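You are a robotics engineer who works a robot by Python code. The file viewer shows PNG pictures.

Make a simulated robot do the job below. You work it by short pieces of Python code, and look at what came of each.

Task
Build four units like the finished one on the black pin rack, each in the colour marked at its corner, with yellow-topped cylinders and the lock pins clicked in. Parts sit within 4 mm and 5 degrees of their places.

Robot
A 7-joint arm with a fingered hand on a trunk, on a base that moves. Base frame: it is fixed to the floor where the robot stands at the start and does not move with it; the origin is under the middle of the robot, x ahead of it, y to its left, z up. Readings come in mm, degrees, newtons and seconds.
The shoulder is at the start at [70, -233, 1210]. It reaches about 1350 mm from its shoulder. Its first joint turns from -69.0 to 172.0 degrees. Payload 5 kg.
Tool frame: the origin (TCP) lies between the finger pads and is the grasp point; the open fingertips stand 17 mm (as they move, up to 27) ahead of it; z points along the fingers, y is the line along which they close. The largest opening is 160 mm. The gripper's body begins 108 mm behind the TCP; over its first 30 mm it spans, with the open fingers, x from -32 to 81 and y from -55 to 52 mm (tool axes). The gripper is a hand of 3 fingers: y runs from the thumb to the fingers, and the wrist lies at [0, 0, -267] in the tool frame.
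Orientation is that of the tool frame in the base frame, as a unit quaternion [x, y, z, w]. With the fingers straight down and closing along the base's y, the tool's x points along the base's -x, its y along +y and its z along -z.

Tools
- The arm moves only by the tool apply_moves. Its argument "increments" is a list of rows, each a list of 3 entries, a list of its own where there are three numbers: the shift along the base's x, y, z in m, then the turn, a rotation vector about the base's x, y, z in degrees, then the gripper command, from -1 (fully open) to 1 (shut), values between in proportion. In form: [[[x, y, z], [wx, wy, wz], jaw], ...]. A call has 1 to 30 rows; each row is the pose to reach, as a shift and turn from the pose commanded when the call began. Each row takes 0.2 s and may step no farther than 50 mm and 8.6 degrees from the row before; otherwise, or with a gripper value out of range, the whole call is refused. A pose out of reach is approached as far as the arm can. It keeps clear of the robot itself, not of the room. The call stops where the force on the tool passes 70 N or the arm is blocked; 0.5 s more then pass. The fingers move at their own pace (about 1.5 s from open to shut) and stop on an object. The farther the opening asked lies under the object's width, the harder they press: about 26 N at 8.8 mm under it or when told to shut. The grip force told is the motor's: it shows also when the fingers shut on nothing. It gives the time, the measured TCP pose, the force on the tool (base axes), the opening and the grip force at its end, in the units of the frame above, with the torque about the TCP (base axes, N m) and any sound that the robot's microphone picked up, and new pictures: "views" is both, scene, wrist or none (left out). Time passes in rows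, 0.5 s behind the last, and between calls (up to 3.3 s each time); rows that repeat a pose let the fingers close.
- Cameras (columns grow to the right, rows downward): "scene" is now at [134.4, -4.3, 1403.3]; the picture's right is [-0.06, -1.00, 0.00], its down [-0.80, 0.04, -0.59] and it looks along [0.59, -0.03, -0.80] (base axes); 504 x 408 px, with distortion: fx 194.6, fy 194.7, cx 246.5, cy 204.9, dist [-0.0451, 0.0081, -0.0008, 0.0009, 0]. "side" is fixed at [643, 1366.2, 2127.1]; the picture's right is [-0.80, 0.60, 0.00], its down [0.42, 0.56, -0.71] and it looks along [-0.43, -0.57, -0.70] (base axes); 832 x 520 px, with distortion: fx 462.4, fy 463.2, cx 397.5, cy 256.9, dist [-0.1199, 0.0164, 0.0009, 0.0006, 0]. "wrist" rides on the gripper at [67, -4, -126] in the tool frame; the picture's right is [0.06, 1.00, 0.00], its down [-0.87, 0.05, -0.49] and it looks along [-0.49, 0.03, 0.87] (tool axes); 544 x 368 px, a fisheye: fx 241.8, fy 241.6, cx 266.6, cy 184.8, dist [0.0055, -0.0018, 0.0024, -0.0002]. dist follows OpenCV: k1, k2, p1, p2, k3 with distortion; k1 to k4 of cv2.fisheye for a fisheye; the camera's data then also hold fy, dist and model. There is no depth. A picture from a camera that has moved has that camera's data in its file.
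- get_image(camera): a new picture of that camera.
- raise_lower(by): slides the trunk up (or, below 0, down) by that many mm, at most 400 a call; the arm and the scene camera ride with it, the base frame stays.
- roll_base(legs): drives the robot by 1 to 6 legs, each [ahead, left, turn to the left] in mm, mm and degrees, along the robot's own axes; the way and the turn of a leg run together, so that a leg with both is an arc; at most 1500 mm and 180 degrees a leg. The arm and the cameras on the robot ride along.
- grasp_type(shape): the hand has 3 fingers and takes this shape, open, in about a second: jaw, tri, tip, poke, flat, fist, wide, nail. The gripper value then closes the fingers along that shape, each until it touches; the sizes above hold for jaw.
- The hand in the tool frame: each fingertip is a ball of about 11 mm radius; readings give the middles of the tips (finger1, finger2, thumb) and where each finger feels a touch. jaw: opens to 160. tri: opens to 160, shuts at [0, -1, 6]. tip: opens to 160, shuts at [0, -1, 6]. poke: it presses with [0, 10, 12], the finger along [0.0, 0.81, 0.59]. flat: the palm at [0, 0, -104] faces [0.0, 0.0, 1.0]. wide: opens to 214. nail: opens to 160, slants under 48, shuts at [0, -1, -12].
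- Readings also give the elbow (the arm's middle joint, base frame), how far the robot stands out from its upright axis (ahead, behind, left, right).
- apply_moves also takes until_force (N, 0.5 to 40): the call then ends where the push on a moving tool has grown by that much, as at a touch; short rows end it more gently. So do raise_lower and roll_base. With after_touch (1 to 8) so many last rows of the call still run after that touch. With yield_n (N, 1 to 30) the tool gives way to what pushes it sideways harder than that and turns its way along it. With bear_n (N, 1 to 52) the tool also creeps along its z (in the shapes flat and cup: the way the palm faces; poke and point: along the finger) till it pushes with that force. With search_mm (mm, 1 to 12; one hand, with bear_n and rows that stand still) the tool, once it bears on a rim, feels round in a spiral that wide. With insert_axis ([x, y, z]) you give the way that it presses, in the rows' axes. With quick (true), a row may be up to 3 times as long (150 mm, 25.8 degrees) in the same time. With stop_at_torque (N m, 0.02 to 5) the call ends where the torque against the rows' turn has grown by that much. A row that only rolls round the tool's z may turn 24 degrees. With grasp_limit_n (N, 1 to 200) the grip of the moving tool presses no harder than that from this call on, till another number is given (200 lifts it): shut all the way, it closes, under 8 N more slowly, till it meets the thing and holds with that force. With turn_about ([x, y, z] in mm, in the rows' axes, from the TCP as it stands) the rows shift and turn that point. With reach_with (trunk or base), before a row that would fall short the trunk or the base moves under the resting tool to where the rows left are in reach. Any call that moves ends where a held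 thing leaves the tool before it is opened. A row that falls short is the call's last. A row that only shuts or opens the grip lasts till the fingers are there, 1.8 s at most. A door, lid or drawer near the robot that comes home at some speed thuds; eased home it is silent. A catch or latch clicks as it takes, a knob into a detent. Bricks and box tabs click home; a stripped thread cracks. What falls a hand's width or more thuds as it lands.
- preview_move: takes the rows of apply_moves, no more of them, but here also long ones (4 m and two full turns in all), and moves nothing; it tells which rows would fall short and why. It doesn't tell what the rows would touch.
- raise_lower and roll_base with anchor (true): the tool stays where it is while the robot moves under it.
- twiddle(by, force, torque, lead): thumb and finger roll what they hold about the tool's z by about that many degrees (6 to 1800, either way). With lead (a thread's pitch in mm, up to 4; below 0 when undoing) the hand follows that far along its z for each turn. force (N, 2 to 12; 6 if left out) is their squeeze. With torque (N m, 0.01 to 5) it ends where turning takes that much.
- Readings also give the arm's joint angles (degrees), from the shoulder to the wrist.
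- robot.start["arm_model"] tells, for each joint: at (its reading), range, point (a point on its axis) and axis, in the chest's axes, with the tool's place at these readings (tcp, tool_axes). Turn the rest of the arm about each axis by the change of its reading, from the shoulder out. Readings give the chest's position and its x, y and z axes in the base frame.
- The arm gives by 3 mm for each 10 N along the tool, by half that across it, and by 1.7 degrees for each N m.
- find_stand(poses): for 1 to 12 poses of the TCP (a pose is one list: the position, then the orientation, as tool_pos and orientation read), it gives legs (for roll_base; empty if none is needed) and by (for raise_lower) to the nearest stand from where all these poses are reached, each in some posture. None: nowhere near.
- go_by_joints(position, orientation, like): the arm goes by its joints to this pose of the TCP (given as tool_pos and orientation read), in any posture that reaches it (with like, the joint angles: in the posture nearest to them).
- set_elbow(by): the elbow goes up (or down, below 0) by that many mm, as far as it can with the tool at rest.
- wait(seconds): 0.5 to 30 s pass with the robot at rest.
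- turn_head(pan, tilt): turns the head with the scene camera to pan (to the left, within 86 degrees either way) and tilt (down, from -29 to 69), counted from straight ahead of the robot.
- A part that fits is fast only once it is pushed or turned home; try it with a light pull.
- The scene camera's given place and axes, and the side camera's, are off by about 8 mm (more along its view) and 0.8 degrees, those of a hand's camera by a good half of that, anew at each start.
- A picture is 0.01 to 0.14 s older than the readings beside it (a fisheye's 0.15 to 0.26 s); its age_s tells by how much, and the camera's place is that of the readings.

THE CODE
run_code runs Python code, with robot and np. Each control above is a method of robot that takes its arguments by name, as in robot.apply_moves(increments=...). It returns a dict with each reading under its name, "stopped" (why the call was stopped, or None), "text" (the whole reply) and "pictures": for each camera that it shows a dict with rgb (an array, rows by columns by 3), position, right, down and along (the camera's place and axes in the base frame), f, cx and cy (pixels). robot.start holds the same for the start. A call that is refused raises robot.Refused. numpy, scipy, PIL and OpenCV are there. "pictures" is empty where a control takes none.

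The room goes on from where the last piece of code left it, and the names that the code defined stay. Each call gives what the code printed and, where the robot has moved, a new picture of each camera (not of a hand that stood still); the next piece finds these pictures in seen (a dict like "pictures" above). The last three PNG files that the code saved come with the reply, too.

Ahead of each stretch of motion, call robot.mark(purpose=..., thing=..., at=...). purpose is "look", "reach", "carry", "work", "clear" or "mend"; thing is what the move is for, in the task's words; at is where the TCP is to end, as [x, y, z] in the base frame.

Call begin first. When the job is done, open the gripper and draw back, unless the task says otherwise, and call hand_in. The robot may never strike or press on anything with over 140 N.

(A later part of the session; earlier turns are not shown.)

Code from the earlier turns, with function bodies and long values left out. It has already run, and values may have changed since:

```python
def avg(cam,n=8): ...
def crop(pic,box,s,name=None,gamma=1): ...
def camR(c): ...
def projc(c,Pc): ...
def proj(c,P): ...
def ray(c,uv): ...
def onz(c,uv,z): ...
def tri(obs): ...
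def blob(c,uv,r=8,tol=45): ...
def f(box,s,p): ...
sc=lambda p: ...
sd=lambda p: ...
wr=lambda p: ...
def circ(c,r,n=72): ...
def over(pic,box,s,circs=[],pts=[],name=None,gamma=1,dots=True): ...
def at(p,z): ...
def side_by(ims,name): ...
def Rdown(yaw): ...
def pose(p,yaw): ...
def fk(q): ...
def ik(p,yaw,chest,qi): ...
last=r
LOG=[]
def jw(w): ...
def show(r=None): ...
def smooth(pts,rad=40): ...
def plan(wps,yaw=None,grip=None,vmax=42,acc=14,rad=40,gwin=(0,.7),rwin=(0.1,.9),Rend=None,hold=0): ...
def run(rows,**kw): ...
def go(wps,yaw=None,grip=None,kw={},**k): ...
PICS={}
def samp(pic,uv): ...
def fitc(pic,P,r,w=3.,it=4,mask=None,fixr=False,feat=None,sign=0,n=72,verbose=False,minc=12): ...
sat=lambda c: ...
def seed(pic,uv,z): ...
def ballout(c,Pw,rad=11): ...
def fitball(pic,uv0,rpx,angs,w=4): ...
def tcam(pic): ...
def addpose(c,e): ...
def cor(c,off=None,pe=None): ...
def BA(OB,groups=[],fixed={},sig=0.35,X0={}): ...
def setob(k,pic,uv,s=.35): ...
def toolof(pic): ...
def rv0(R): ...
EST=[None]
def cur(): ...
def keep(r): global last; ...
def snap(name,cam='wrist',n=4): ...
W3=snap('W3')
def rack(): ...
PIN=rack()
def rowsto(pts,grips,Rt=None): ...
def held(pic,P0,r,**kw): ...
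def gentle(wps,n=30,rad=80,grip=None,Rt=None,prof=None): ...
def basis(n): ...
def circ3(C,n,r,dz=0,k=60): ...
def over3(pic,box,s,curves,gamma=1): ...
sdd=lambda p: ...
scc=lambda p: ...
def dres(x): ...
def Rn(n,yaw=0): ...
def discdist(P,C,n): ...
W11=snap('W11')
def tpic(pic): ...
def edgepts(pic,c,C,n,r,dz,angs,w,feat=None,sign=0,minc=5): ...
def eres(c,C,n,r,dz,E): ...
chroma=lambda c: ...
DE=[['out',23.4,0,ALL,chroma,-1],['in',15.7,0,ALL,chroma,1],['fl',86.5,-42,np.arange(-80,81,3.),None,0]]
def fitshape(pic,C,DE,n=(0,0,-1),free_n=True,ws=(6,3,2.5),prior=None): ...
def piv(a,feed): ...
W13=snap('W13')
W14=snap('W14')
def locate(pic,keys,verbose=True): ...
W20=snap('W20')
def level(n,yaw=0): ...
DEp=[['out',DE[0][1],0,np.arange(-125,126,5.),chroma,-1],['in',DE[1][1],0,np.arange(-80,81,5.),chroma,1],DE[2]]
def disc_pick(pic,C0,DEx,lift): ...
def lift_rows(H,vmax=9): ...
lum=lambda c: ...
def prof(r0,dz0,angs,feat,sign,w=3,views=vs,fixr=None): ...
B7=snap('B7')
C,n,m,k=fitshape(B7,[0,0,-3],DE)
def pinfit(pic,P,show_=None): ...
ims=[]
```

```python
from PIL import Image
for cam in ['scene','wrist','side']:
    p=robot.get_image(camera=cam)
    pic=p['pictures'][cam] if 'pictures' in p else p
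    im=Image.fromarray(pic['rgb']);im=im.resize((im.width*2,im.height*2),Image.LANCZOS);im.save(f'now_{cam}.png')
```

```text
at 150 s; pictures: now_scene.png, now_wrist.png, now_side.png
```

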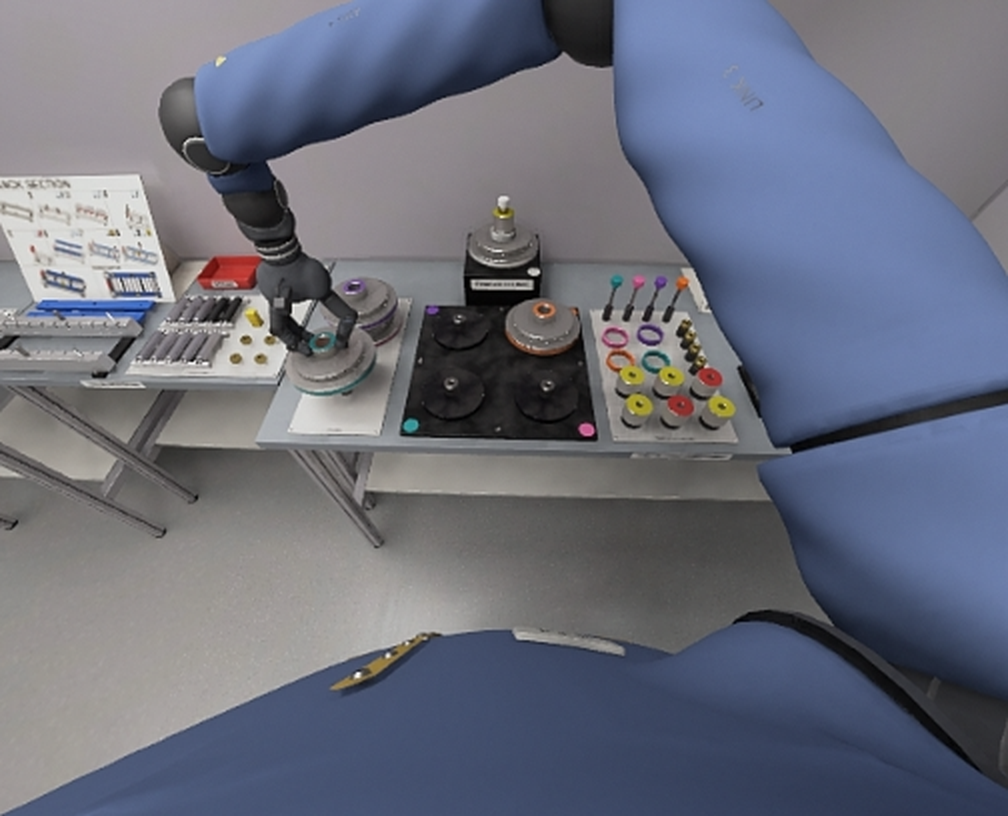

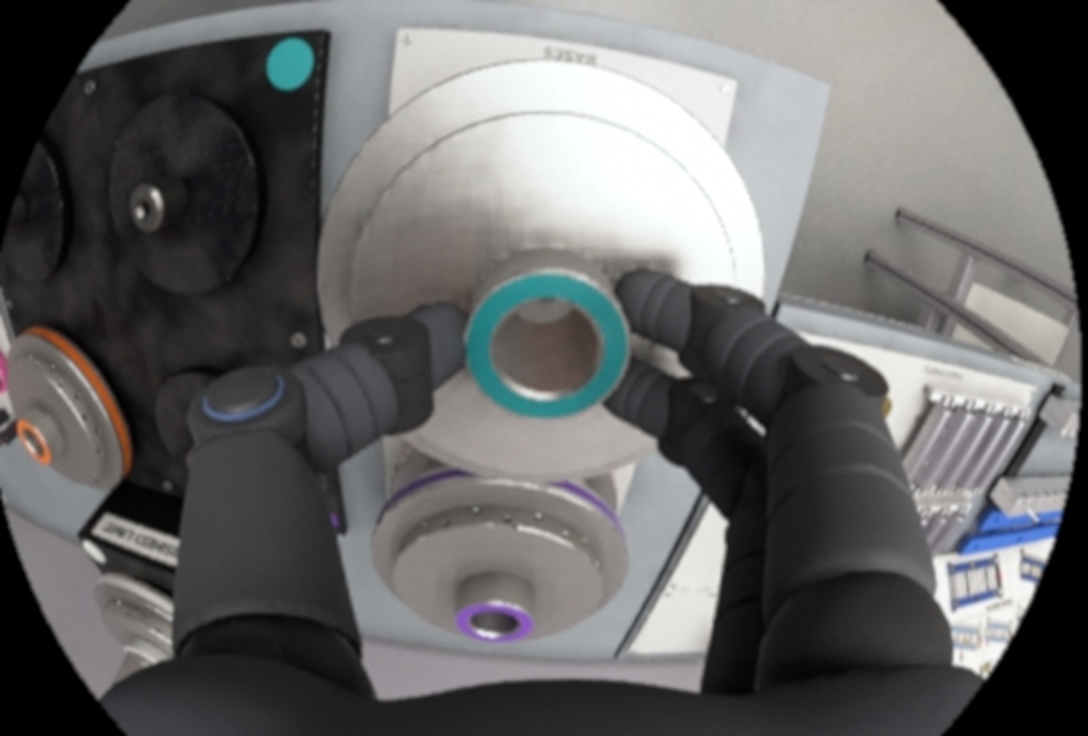

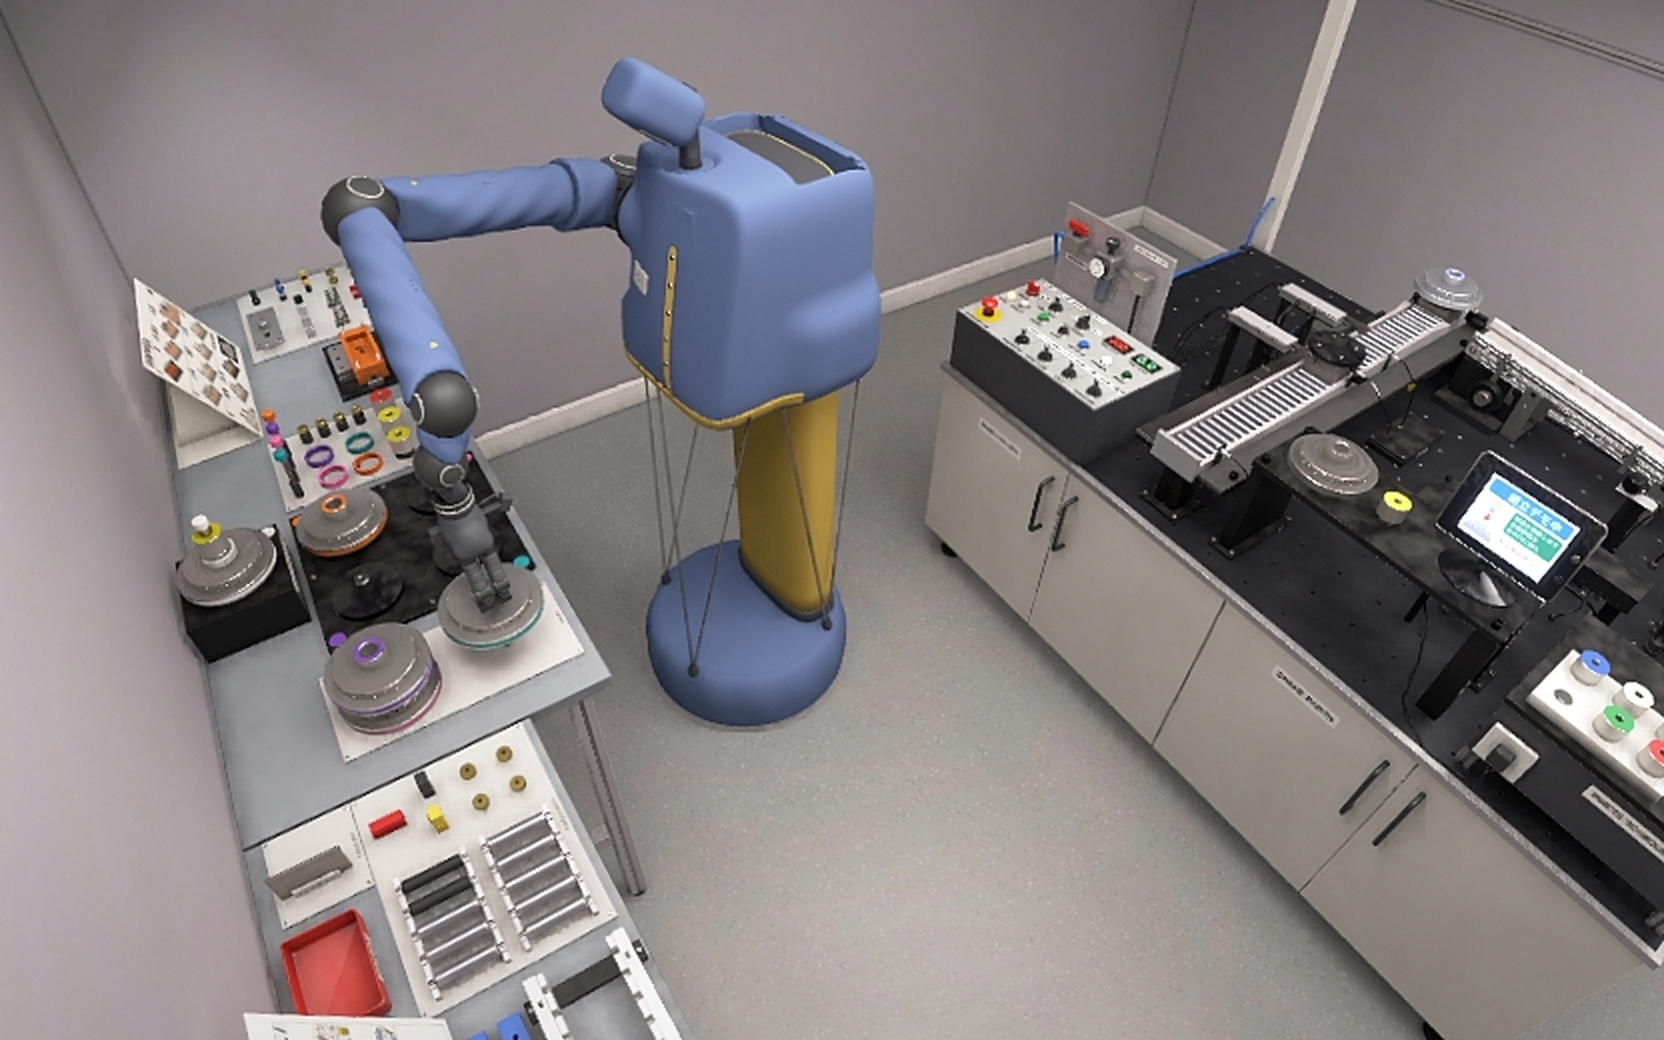

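```python
tgt=[434.1,58.7,974]
robot.mark(purpose='carry',thing='teal disc',at=[434.1,58.7,932])
rows=gentle([[448,165,1001],tgt],n=17,rad=60)
rows+=[rows[-1]]*1
run(rows)
C1=snap('C1')
print(fitshape(C1,[1.1,1.2,-3.2],DE))
try: locate(C1,['dteal','dpink','dpur','dora'])
except Exception as e: print(e)
crop(C1,(0,0,544,368),2,'a.png')
```

```text
stop: None | pos [433.9, 57.5, 973.4] rot [0.11, 0.23, 0.11] F [0.4, -0.2, -18.3] T [0.0, -0.04, 0.0] gap 40.0 gf 26.3 
   tips [[14.5, 30.5, 7.6], [-15.0, 29.8, 6.3], [-0.5, -31.0, 3.8]] q [109.3, 15.4, -109.6, 112.4, -69.9, 11.7, 96.1]
   > touch: [[11.6, 24.1, 7.1], [-10.7, 24.4, 5.7], [1.2, -22.9, 3.6]]
   > joints allow a turn about the tool's z of: [80.0, -280.0]
   > stops so far: 1, the hardest at 74 N
C1 tool by camera [433.7  58.5 973.3] [0.1, 0.19, 0.17]
(array([ 1.4,  1.3, -2.7]), array([0., 0.]), np.float64(0.21976223240070913), [72, 72, 54])
located by ['dteal', 'dpink', 'dpur', 'dora'] [ 0.7  0.2 -0.3] -> [434.4  58.6 973. ] [0.11, 0.18, 0.08] res [-0.   0.3  0.  -0.2 -0.1 -0.1 -0.  -0. ]
at 154 s; pictures: scene, wrist, side, a.png
```

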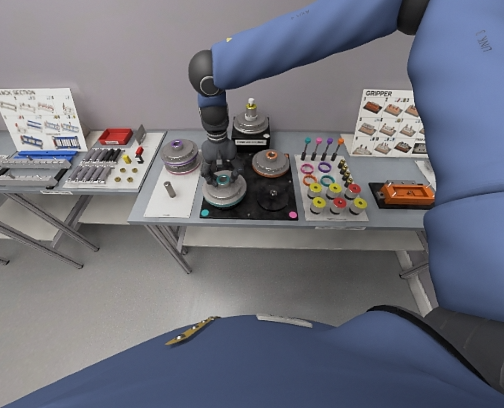

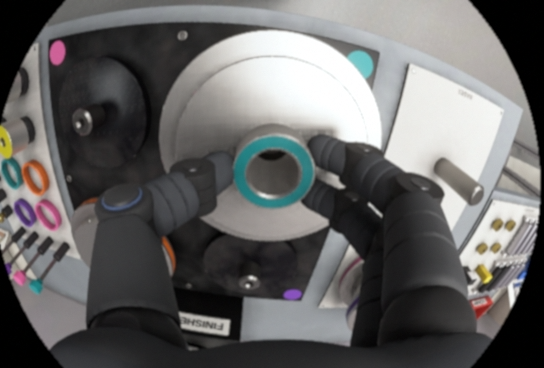

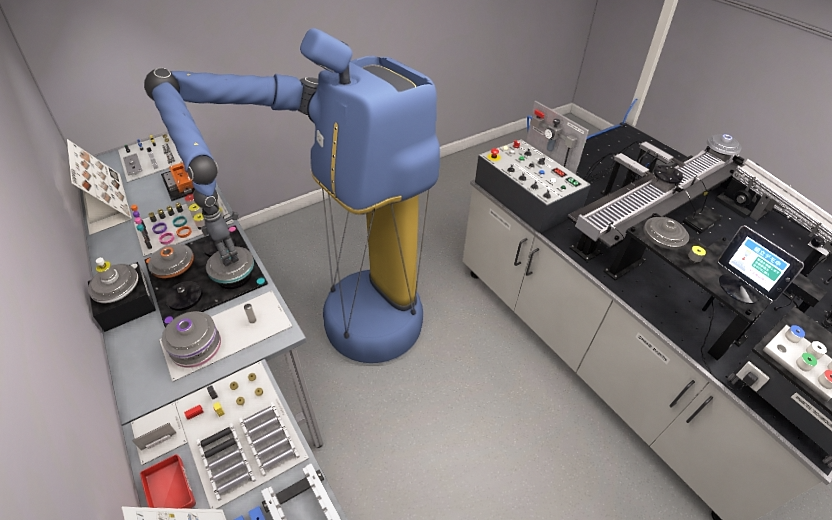

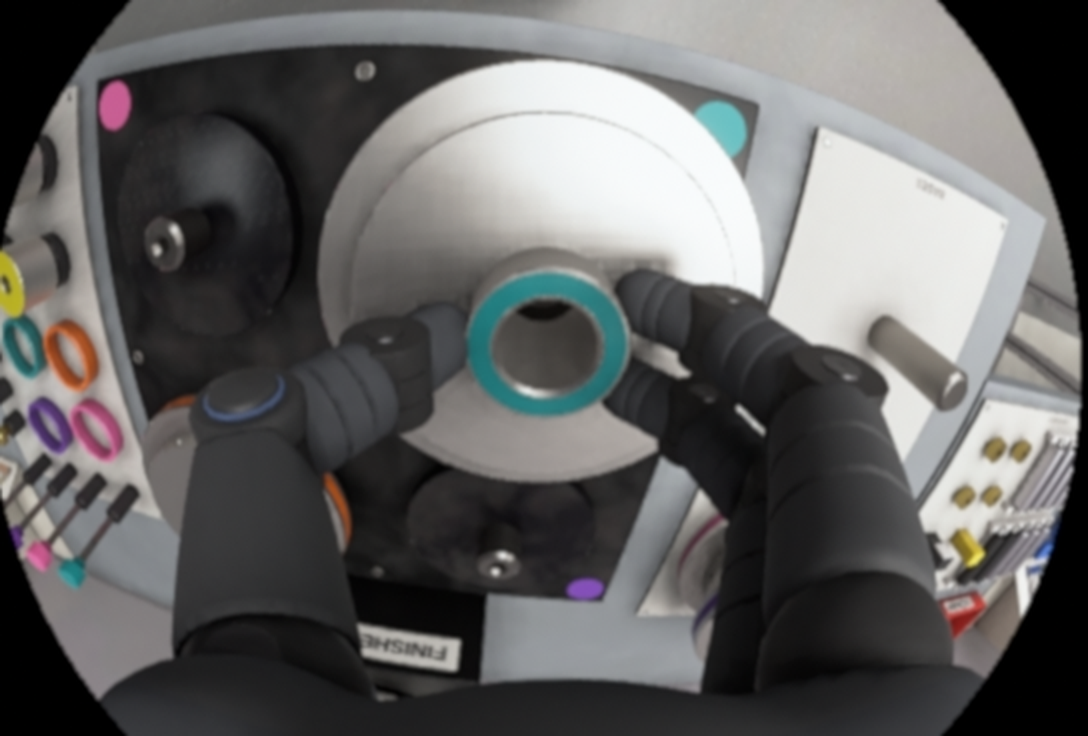

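```python
p,R=cur()
pts=[[434.4,58.6,z] for z in np.linspace(969,926,10)]
run(rowsto(pts,1),until_force=14)
C2=snap('C2')
print(fitshape(C2,[1.4,1.3,-2.7],DE))
try: locate(C2,['dteal','dpink','dpur','dora'])
except Exception as e: print(e)
crop(C2,(0,0,544,368),2,'a.png')
```

```text
stop: stopped in row 10: the force on the tool changed by as much as was asked; the commanded pose now lies on the row's line, as far along as the tool got | pos [434.7, 56.7, 931.9] rot [0.23, 0.23, 0.11] F [0.5, -1.5, -13.4] T [0.09, 0.05, 0.0] gap 40.1 gf 26.4 
   tips [[14.5, 30.5, 7.6], [-15.0, 29.8, 6.3], [0.4, -32.7, 3.5]] q [106.2, 15.0, -111.4, 111.7, -68.4, 8.3, 95.6]
   > touch: [[12.3, 24.2, 5.6], [-10.6, 22.3, 5.6], [1.1, -22.4, 4.2]]
   > joints allow a turn about the tool's z of: [80.0, -280.0]
   > stops so far: 1, the hardest at 74 N
   > stopped in row 10: the force on the tool changed by as much as was asked; the commanded pose now lies on the row's line, as far along as the tool got
C2 tool by camera [434.3  56.8 932.3] [0.14, 0.25, 0.05]
(array([ 1.4,  0.9, -2.9]), array([-0.,  0.]), np.float64(0.17604259960709656), [72, 72, 54])
located by ['dteal', 'dpink', 'dpur', 'dora'] [0.6 2.2 0. ] -> [434.9  59.  932.4] [0.19, 0.24, -0.02] res [ 0.2  0.3  0.1  0.1  0.4 -0.2 -1.  -0.3]
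at 157 s; pictures: scene, wrist, side, a.png
```

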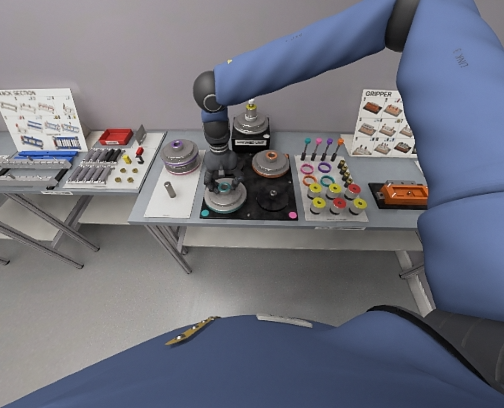

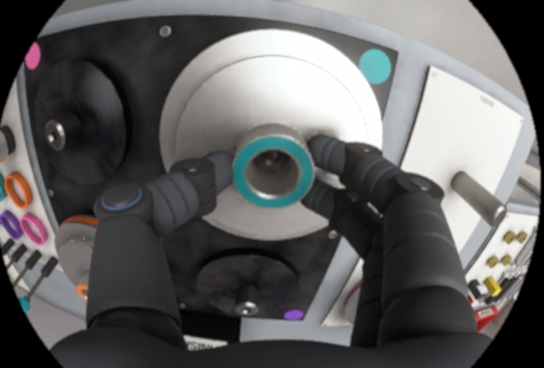

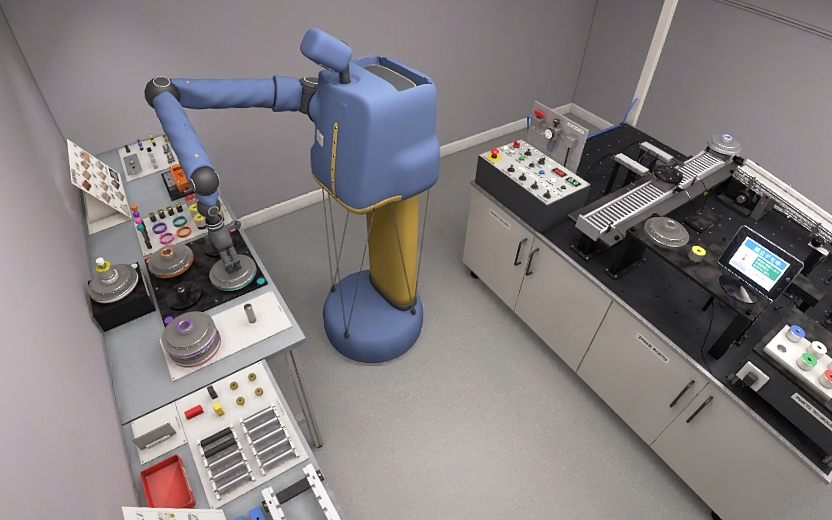

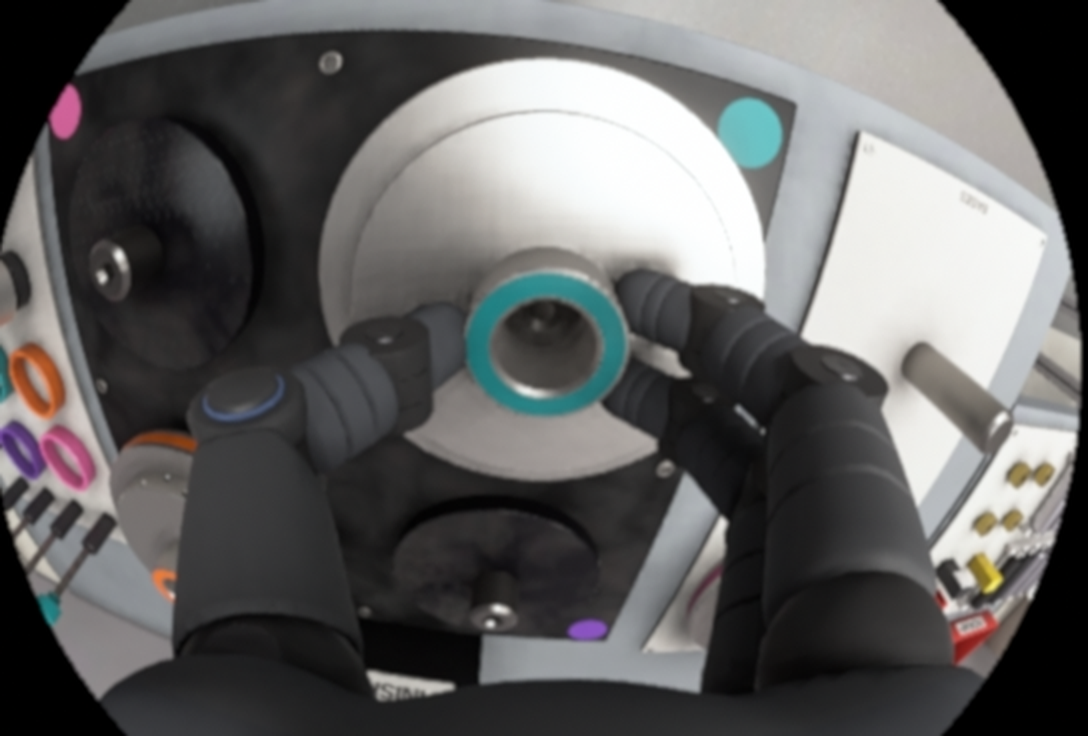

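```python
for r in LOG[-16:]:
    print(r['clock'] if 'clock' in r else '',r['tool_pos'],r['force'],r['finger_gap'],r['grasp_force'],r['fingertips'],r['stopped'])
print(proj(cor(tpic(C2)),[[1.4,.9,-2.9],[1.4,.9,25]]))
print(list(PICS.keys()))
```

```text
119.7 [462.8, 287.5, 897.3] [0.0, -1.3, 0.8] 49.7 0.1 [[14.9, 35.1, -9.4], [-14.9, 35.6, -9.5], [-0.3, -36.3, -11.2]] stopped in row 6: the force on the tool changed by as much as was asked; the commanded pose now lies on the row's line, as far along as the tool got
121.5 [462.6, 286.4, 892.0] [2.9, -1.6, -0.6] 39.3 25.8 [[15.1, 30.1, -11.5], [-14.8, 31.2, -12.8], [-0.1, -31.8, -13.2]] None
124.2 [463.3, 288.3, 898.0] [-0.4, -1.0, -17.1] 37.3 26.2 [[15.2, 31.4, -10.9], [-14.8, 31.3, -11.1], [0.0, -30.7, -11.9]] None
125.9 [466.3, 288.6, 893.7] [-20.3, -2.2, 4.7] 39.7 25.7 [[15.2, 31.4, -10.9], [-14.9, 29.9, -12.5], [-0.1, -30.5, -13.3]] None
128.9 [464.1, 286.8, 925.3] [-0.8, 0.2, -0.1] 97.3 0.1 [[15.2, 59.3, 6.0], [-14.6, 59.6, 6.6], [0.1, -62.3, 5.1]] None
129.8 [464.1, 286.6, 925.2] [-0.7, -0.1, 0.5] 159.5 0.1 [[15.1, 90.7, 7.2], [-15.5, 89.3, 7.2], [0.0, -91.1, 4.8]] None
134.7 [463.9, 290.2, 926.7] [-0.8, 2.6, 9.4] 33.7 23.5 [[16.0, 23.6, 4.8], [-14.9, 24.0, 5.0], [0.4, -24.1, 1.9]] None
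135.8 [465.6, 288.6, 925.5] [1.1, 1.3, 0.5] 39.9 0.0 [[14.2, 32.2, 6.8], [-15.8, 30.4, 6.2], [-0.2, -35.9, 6.3]] None
138.5 [466.3, 287.2, 908.8] [1.1, -0.9, 25.1] 43.0 15.1 [[15.0, 30.5, 6.2], [-15.0, 29.8, 6.3], [-0.3, -32.2, 4.0]] None
140.0 [466.3, 287.3, 909.1] [1.9, -0.5, 7.1] 41.8 26.1 [[14.9, 29.6, 6.1], [-15.0, 29.8, 6.3], [-0.3, -32.2, 4.0]] None
142.7 [465.2, 289.3, 910.1] [-1.0, -1.1, -9.4] 40.8 26.6 [[14.9, 29.6, 6.1], [-15.0, 29.8, 6.3], [-0.3, -32.2, 4.0]] None
145.0 [465.9, 288.4, 916.3] [-0.7, 0.1, -11.9] 40.1 25.6 [[14.5, 30.5, 7.6], [-15.0, 29.8, 6.3], [-0.5, -31.0, 3.8]] None
147.5 [465.2, 288.0, 948.6] [1.1, 0.1, -18.1] 40.1 25.7 [[14.5, 30.5, 7.6], [-15.0, 29.8, 6.3], [-0.5, -31.0, 3.8]] None
149.9 [464.7, 287.6, 1001.0] [0.9, 0.6, -18.1] 40.0 25.5 [[14.5, 30.5, 7.6], [-15.0, 29.8, 6.3], [-0.5, -31.0, 3.8]] None
154.4 [433.9, 57.5, 973.4] [0.4, -0.2, -18.3] 40.0 26.3 [[14.5, 30.5, 7.6], [-15.0, 29.8, 6.3], [-0.5, -31.0, 3.8]] None
157.3 [434.7, 56.7, 931.9] [0.5, -1.5, -13.4] 40.1 26.4 [[14.5, 30.5, 7.6], [-15.0, 29.8, 6.3], [0.4, -32.7, 3.5]] stopped in row 10: the force on the tool changed by as much as was asked; the commanded pose now lies on the row's line, as far along as the tool got
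[[272.6 174.5]
 [271.9 156.1]]
['W1', 'S1', 'W2', 'W3', 'W4', 'W5', 'D1', 'W6', 'W7', 'W8', 'W9', 'W10', 'D2', 'S2', 'W11', 'W12', 'W13', 'W14', 'W15', 'W16', 'S3', 'W17', 'W18', 'W19', 'W20', 'W21', 'W22', 'W23', 'W24', 'tmp', 'W25', 'D3', 'A1', 'A2', 'A3', 'A4', 'A5', 'A6', 'A7', 'A8', 'B1', 'B2', 'B3', 'B4', 'B5', 'B6', 'B7', 'C1', 'C2']
at 157 s; pictures: none, as the robot has not moved
```

```python
robot.mark(purpose='clear',thing='teal disc',at=[434.5,58.7,965])
p,R=cur()
run(rowsto([p+[0,0,-2],p+[0,0,-2],p+[0,0,-2]],[1,jw(70),jw(70)]))
EST[0]=(np.array([434.7,58.7,np.array(last['tool_pos'])[2]]),Rdown(0))
robot.mark(purpose='reach',thing='purple disc',at=[668.7,272.3,968])
go([[435,59,1000],[600,215,1030],[668.7,272.3,1020],[668.7,272.3,996]],yaw=0,grip=jw(38),gwin=(.2,.8),rad=35,hold=1)
C3=snap('C3')
print(fitshape(C3,[1.3,1,22],DE))
try: locate(C3,['dteal','dpink','dpur','dora','hubP'])
except Exception as e: print(e)
crop(C3,(0,0,544,368),2,'a.png')
```

```text
stop: None | pos [434.9, 58.0, 928.7] rot [-0.11, -0.23, 0.11] F [0.1, 0.2, 0.6] T [0.02, 0.01, -0.02] gap 71.0 gf 0.0 
   tips [[15.6, 46.8, 5.7], [-14.9, 45.1, 5.7], [-0.1, -49.0, 5.3]] q [106.0, 14.6, -111.5, 111.6, -68.6, 7.7, 95.8]
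   > mean force: [-0.39, -0.43, 0.38]
   > joints allow a turn about the tool's z of: [80.0, -280.0]
   > stops so far: 1, the hardest at 74 N
stop: None | pos [668.5, 270.3, 996.3] rot [-0.23, -0.23, 0.11] F [-0.1, -0.2, 0.2] T [0.0, 0.01, 0.04] gap 39.3 gf 0.0 
   tips [[14.3, 29.7, 6.5], [-15.5, 30.1, 6.1], [0.4, -31.6, 3.6]] q [107.3, -15.2, -120.9, 54.1, -70.1, 33.5, 70.9]
   > joints allow a turn about the tool's z of: [110.0, -270.0]
   > stops so far: 1, the hardest at 74 N
C3 tool by camera [668.1 270.5 996.6] [-0.14, -0.08, 0.07]
(array([-0.5,  1.2, 23.4]), array([-0., -0.]), np.float64(0.10449149774991984), [72, 72, 53])
located by ['dteal', 'dpink', 'dpur', 'dora', 'hubP'] [-0.6  1.4 -0.3] -> [667.3 271.9 996.3] [-0.18, -0.05, 0.19] res [-0.6  0.4 -0.1  0.1  0.1 -0.6 -0.3 -0.1  0.6  0. ]
at 163 s; pictures: scene, wrist, side, a.png
```

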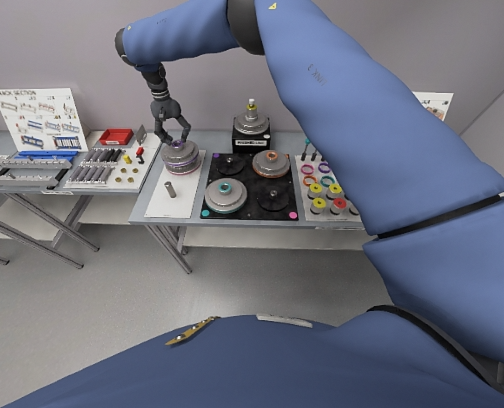

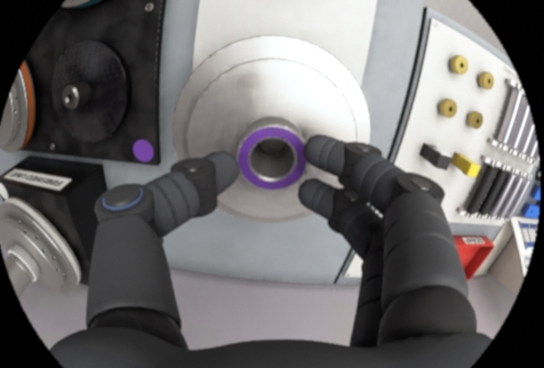

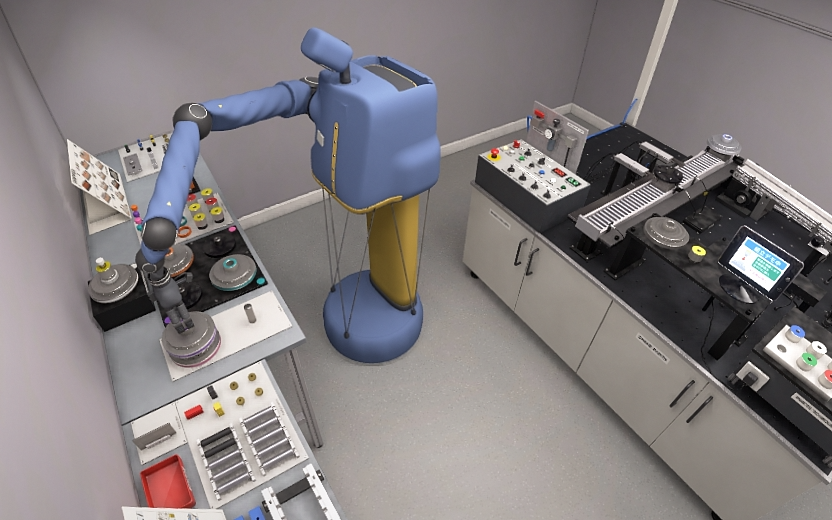

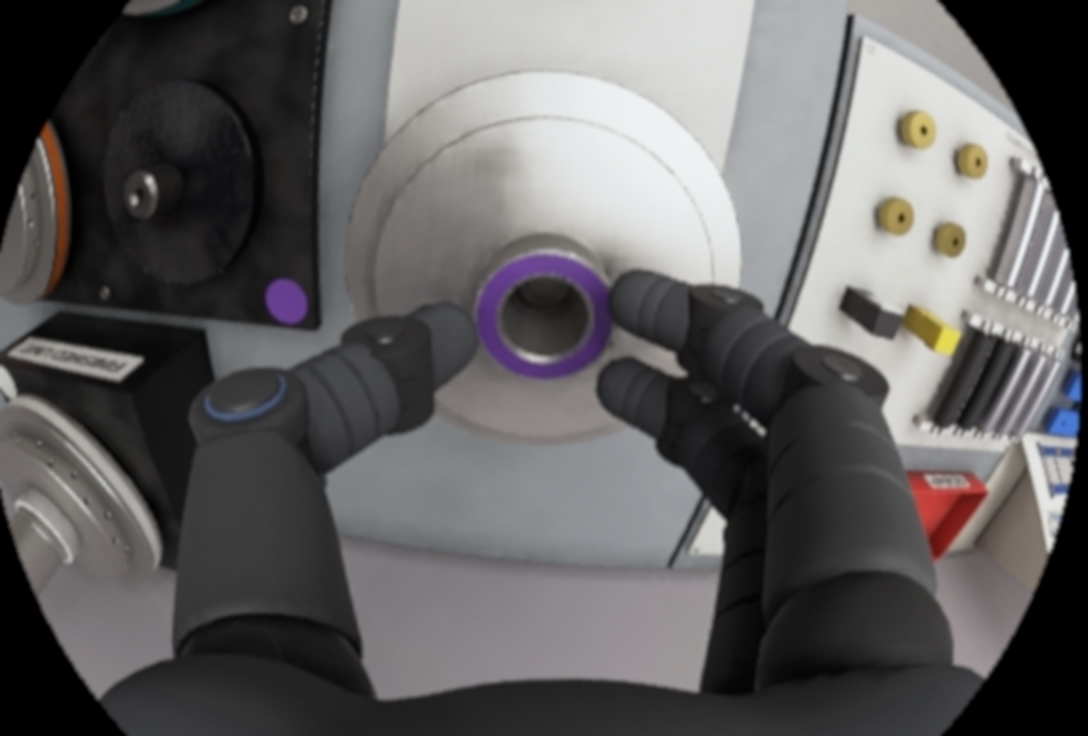

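```python
zs=[991,987,984.5]+list(np.linspace(981.6,958.3,9))
run(rowsto([[668.9,271.9,z] for z in zs],jw(38)),until_force=38)
C4=snap('C4')
print(fitshape(C4,[1.1,1.2,-5],DE))
crop(C4,(0,0,544,368),2,'a.png')
```

```text
stop: None | pos [670.2, 270.9, 965.8] rot [0.11, -0.11, -0.11] F [-3.1, 0.7, 20.4] T [0.08, 0.13, 0.03] gap 42.4 gf 11.4 
   tips [[15.2, 32.6, 6.7], [-15.1, 29.3, 5.5], [0.7, -31.4, 3.4]] q [105.0, -15.8, -122.4, 52.8, -68.1, 33.0, 71.5]
   > touch: [[13.1, 27.3, 10.0], [-11.2, 25.1, 10.7], [1.4, -27.0, 8.9]]
   > joints allow a turn about the tool's z of: [110.0, -270.0]
   > stops so far: 1, the hardest at 74 N
C4 tool by camera [670.3 271.5 966. ] [0.19, -0.12, -0.43]
(array([ 2.3,  1.1, -6.1]), array([-0.,  0.]), np.float64(0.0974748062714974), [72, 72, 52])
at 166 s; pictures: scene, wrist, side, a.png
```

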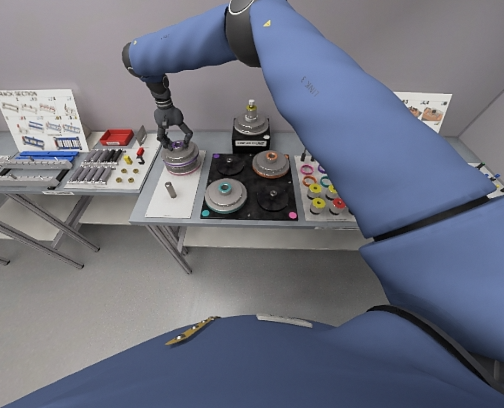

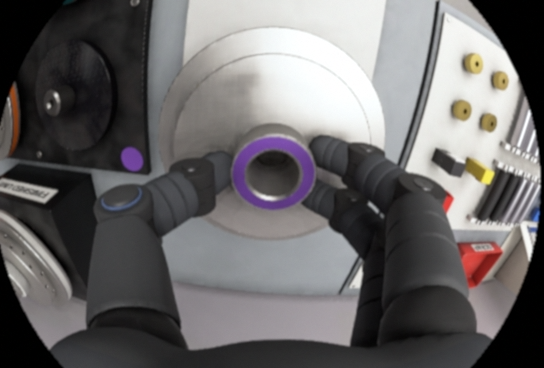

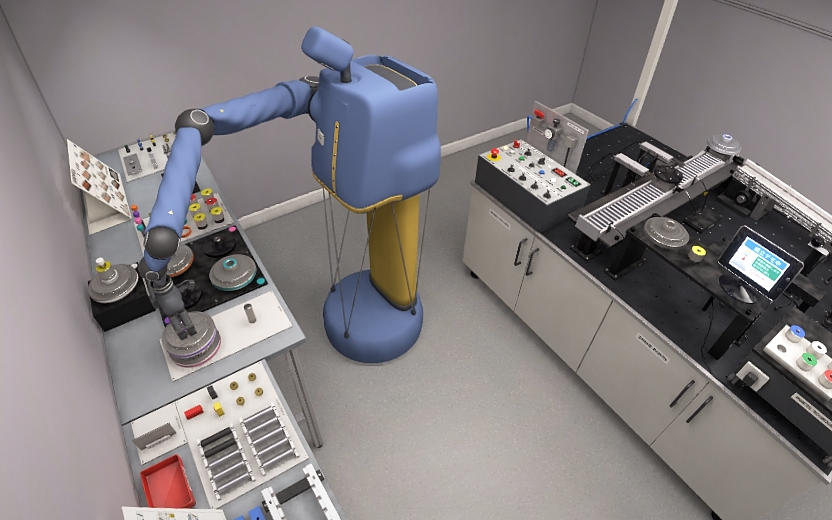

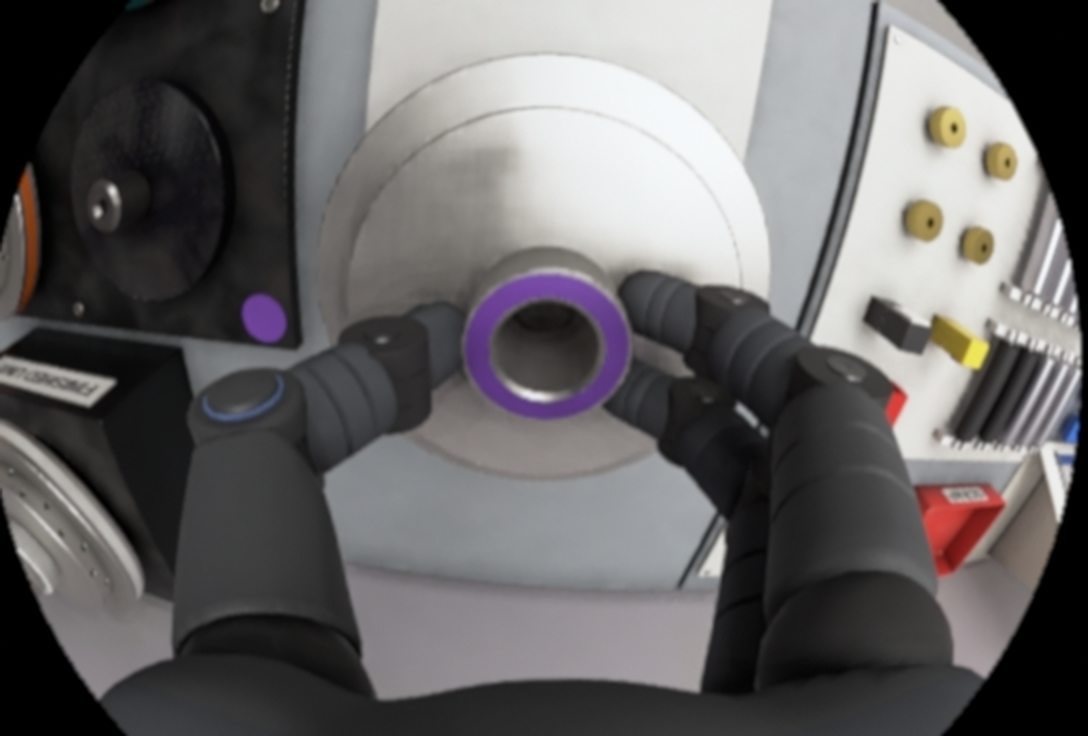

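```python
def rel(pts,grips,rv=(0,0,0)):
    if np.isscalar(grips): grips=[grips]*len(pts)
    return [[(np.array(p,float)/1000).tolist(),list(map(float,rv)),float(g)] for p,g in zip(pts,grips)]
robot.mark(purpose='carry',thing='purple disc',at=[627,43.8,932])
pts=[[-.8,0,6]]*5+[[-.8,0,6+k] for k in range(1,15)]
run(rel(pts,[jw(38)]+[1]*18))
C5=snap('C5')
print(fitshape(C5,[1.5,1.2,-5],DE))
crop(C5,(0,0,544,368),2,'a.png')
```

```text
stop: None | pos [667.5, 272.2, 973.2] rot [-0.11, -0.11, -0.23] F [0.7, 0.5, -11.4] T [-0.04, -0.05, -0.01] gap 40.5 gf 26.0 
   tips [[15.2, 32.6, 6.7], [-15.1, 29.3, 5.5], [0.7, -30.9, 3.8]] q [105.9, -15.1, -121.4, 54.5, -68.7, 32.1, 72.3]
   > touch: [[10.8, 24.9, 5.3], [-10.2, 22.8, 6.1], [1.1, -22.1, 4.7]]
   > joints allow a turn about the tool's z of: [110.0, -270.0]
   > stops so far: 1, the hardest at 74 N
C5 tool by camera [669.1 272.2 972.3] [-0.07, -0.24, -0.35]
(array([ 2.7,  1.5, -4.5]), array([0., 0.]), np.float64(0.10962767944814267), [72, 72, 54])
at 170 s; pictures: scene, wrist, side, a.png
```

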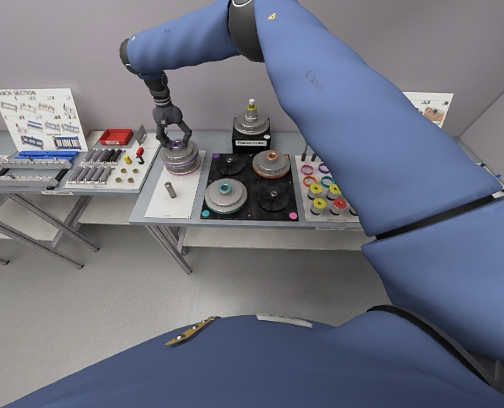

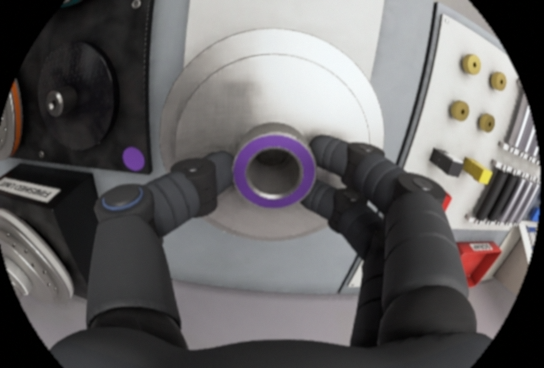

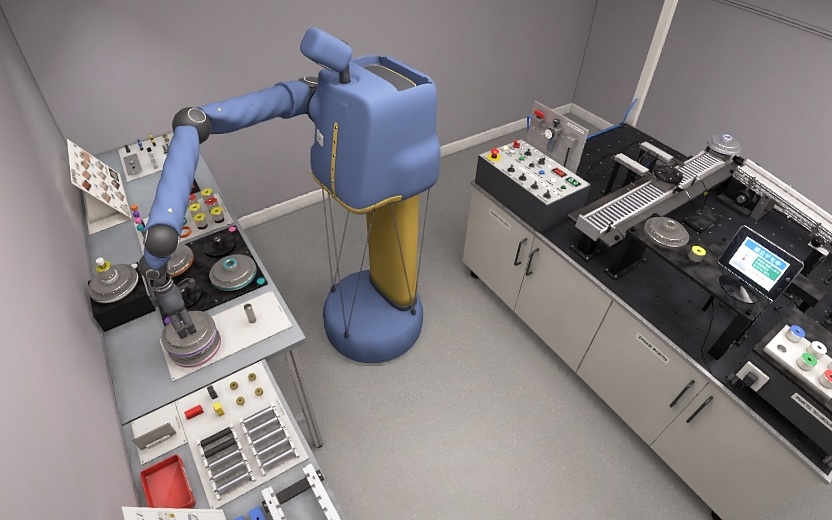

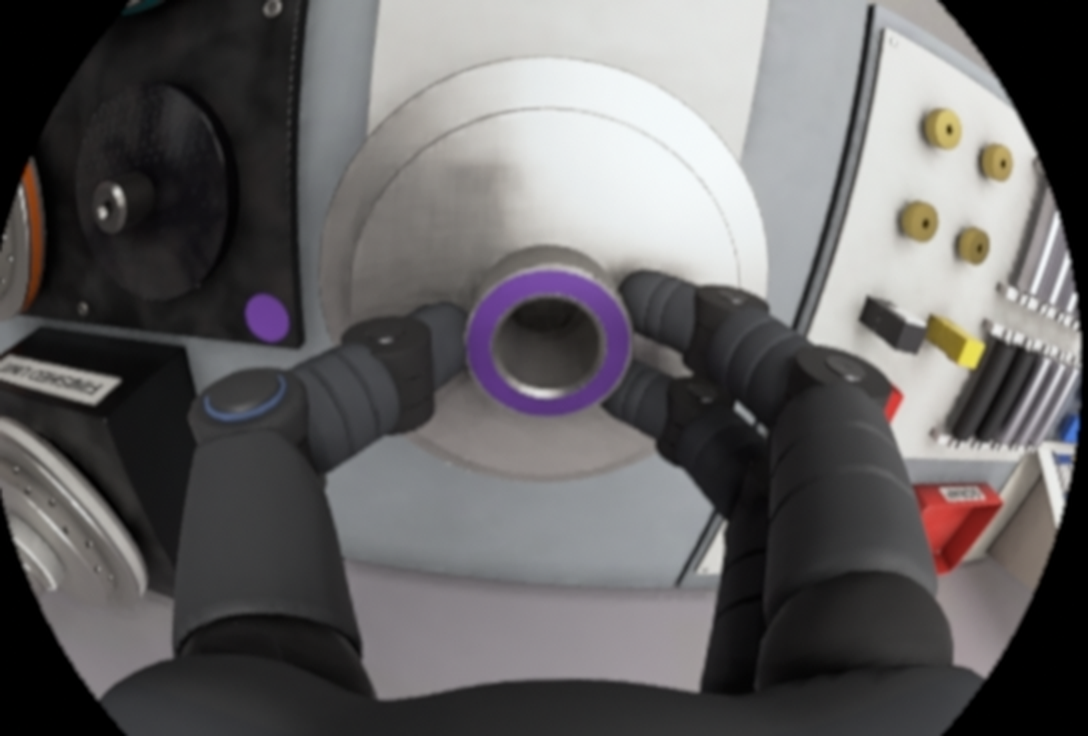

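```python
run(rel([[0,0,z] for z in [1.5,4,7.5,12,17,21.5,24.5,26]],1))
C6=snap('C6')
print(fitshape(C6,[2.7,1.5,-4.5],DE))
try: locate(C6,['dteal','dpink','dpur','dora'])
except Exception as e: print(e)
crop(C6,(0,0,544,368),2,'a.png')
```

```text
stop: None | pos [667.1, 272.3, 1003.2] rot [-0.11, -0.11, -0.23] F [-0.5, 0.3, -17.0] T [-0.03, -0.05, 0.05] gap 40.2 gf 25.6 
   tips [[15.2, 32.6, 6.7], [-15.1, 29.3, 5.5], [0.7, -30.9, 3.8]] q [107.8, -15.1, -120.5, 54.3, -70.3, 33.5, 71.4]
   > touch: [[11.4, 25.1, 6.2], [-9.8, 22.0, 6.3], [0.7, -22.2, 4.7]]
   > joints allow a turn about the tool's z of: [110.0, -270.0]
   > stops so far: 1, the hardest at 74 N
C6 tool by camera [ 667.8  273.1 1003.7] [0.04, -0.25, -0.4]
(array([ 2.8,  1.6, -4. ]), array([0., 0.]), np.float64(0.11447676146713157), [72, 72, 54])
located by ['dteal', 'dpink', 'dpur', 'dora'] [ 0.1 -0.3  0.2] -> [ 667.9  272.8 1003.9] [0.05, -0.27, -0.43] res [ 0.1 -0.   0.   0.  -0.3  0.1  0.1  0. ]
at 172 s; pictures: scene, wrist, side, a.png
```

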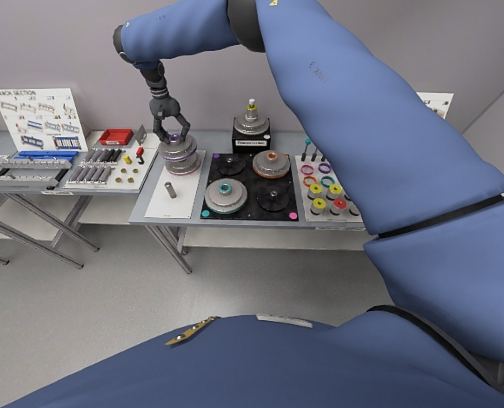

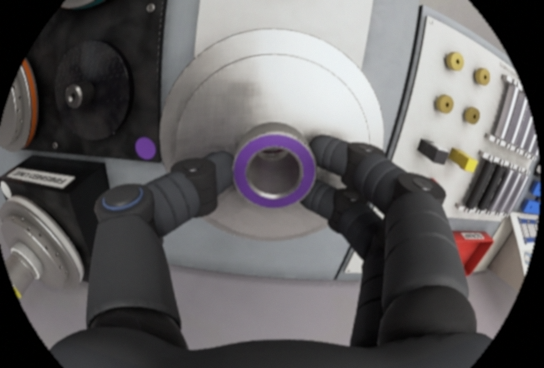

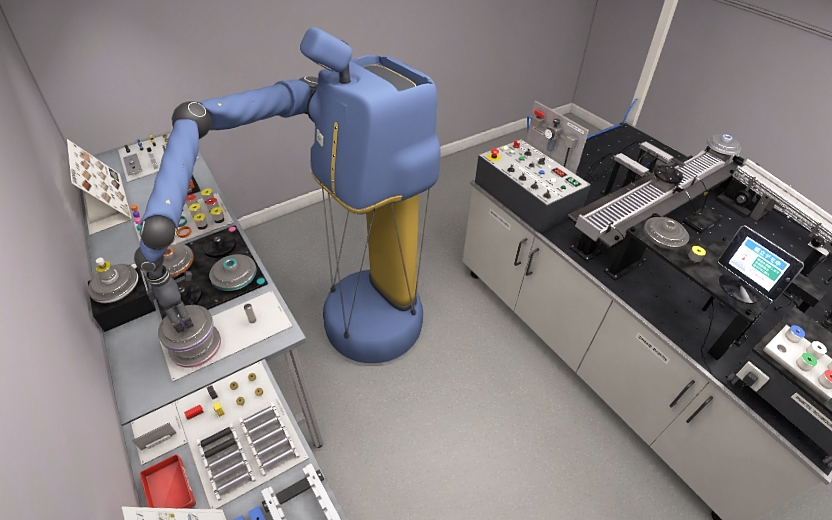

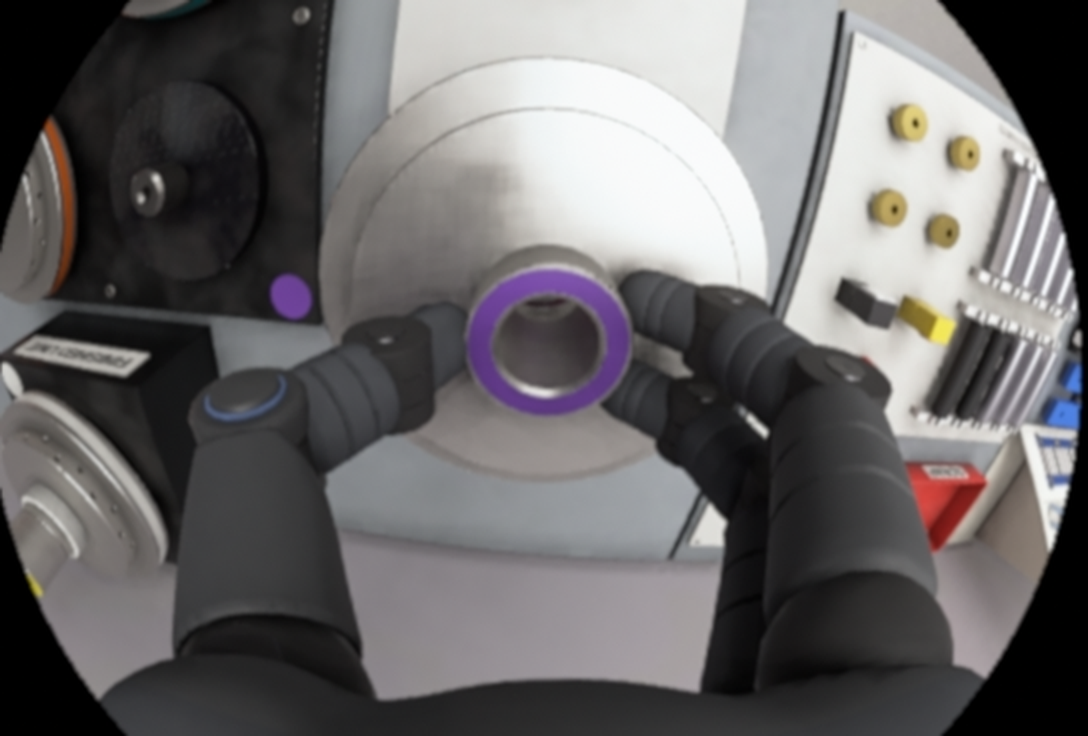

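```python
tgt=[628.6,43.3,973]
rows=gentle([[642,150,1003],tgt],n=17,rad=60)
rows+=[rows[-1]]*1
run(rows)
C7=snap('C7')
print(fitshape(C7,[2.8,1.6,-4],DE))
try: locate(C7,['dteal','dpink','dpur','dora'])
except Exception as e: print(e)
crop(C7,(0,0,544,368),2,'a.png')
```

```text
stop: None | pos [629.7, 41.9, 973.2] rot [0.0, 0.11, 0.11] F [-0.8, 0.2, -17.4] T [-0.04, -0.03, 0.04] gap 39.8 gf 25.9 
   tips [[15.0, 32.1, 6.9], [-15.1, 29.3, 5.5], [0.7, -30.9, 3.8]] q [110.3, 10.0, -119.3, 85.3, -66.0, 21.6, 74.9]
   > touch: [[12.2, 25.1, 6.2], [-9.7, 22.8, 6.2], [0.5, -22.6, 5.0]]
   > joints allow a turn about the tool's z of: [100.0, -260.0]
   > stops so far: 1, the hardest at 74 N
C7 tool by camera [629.3  42.4 972.5] [0.03, -0.01, 0.11]
(array([ 3.2,  1.7, -3.2]), array([0., 0.]), np.float64(0.09893088932213764), [72, 72, 54])
located by ['dteal', 'dpink', 'dpur', 'dora'] [0. 0. 0.] -> [629.3  42.4 972.5] [0.03, -0.01, 0.11] res [ 0.  0. -0. -0.  0.  0.  0.  0.]
at 176 s; pictures: scene, wrist, side, a.png
```

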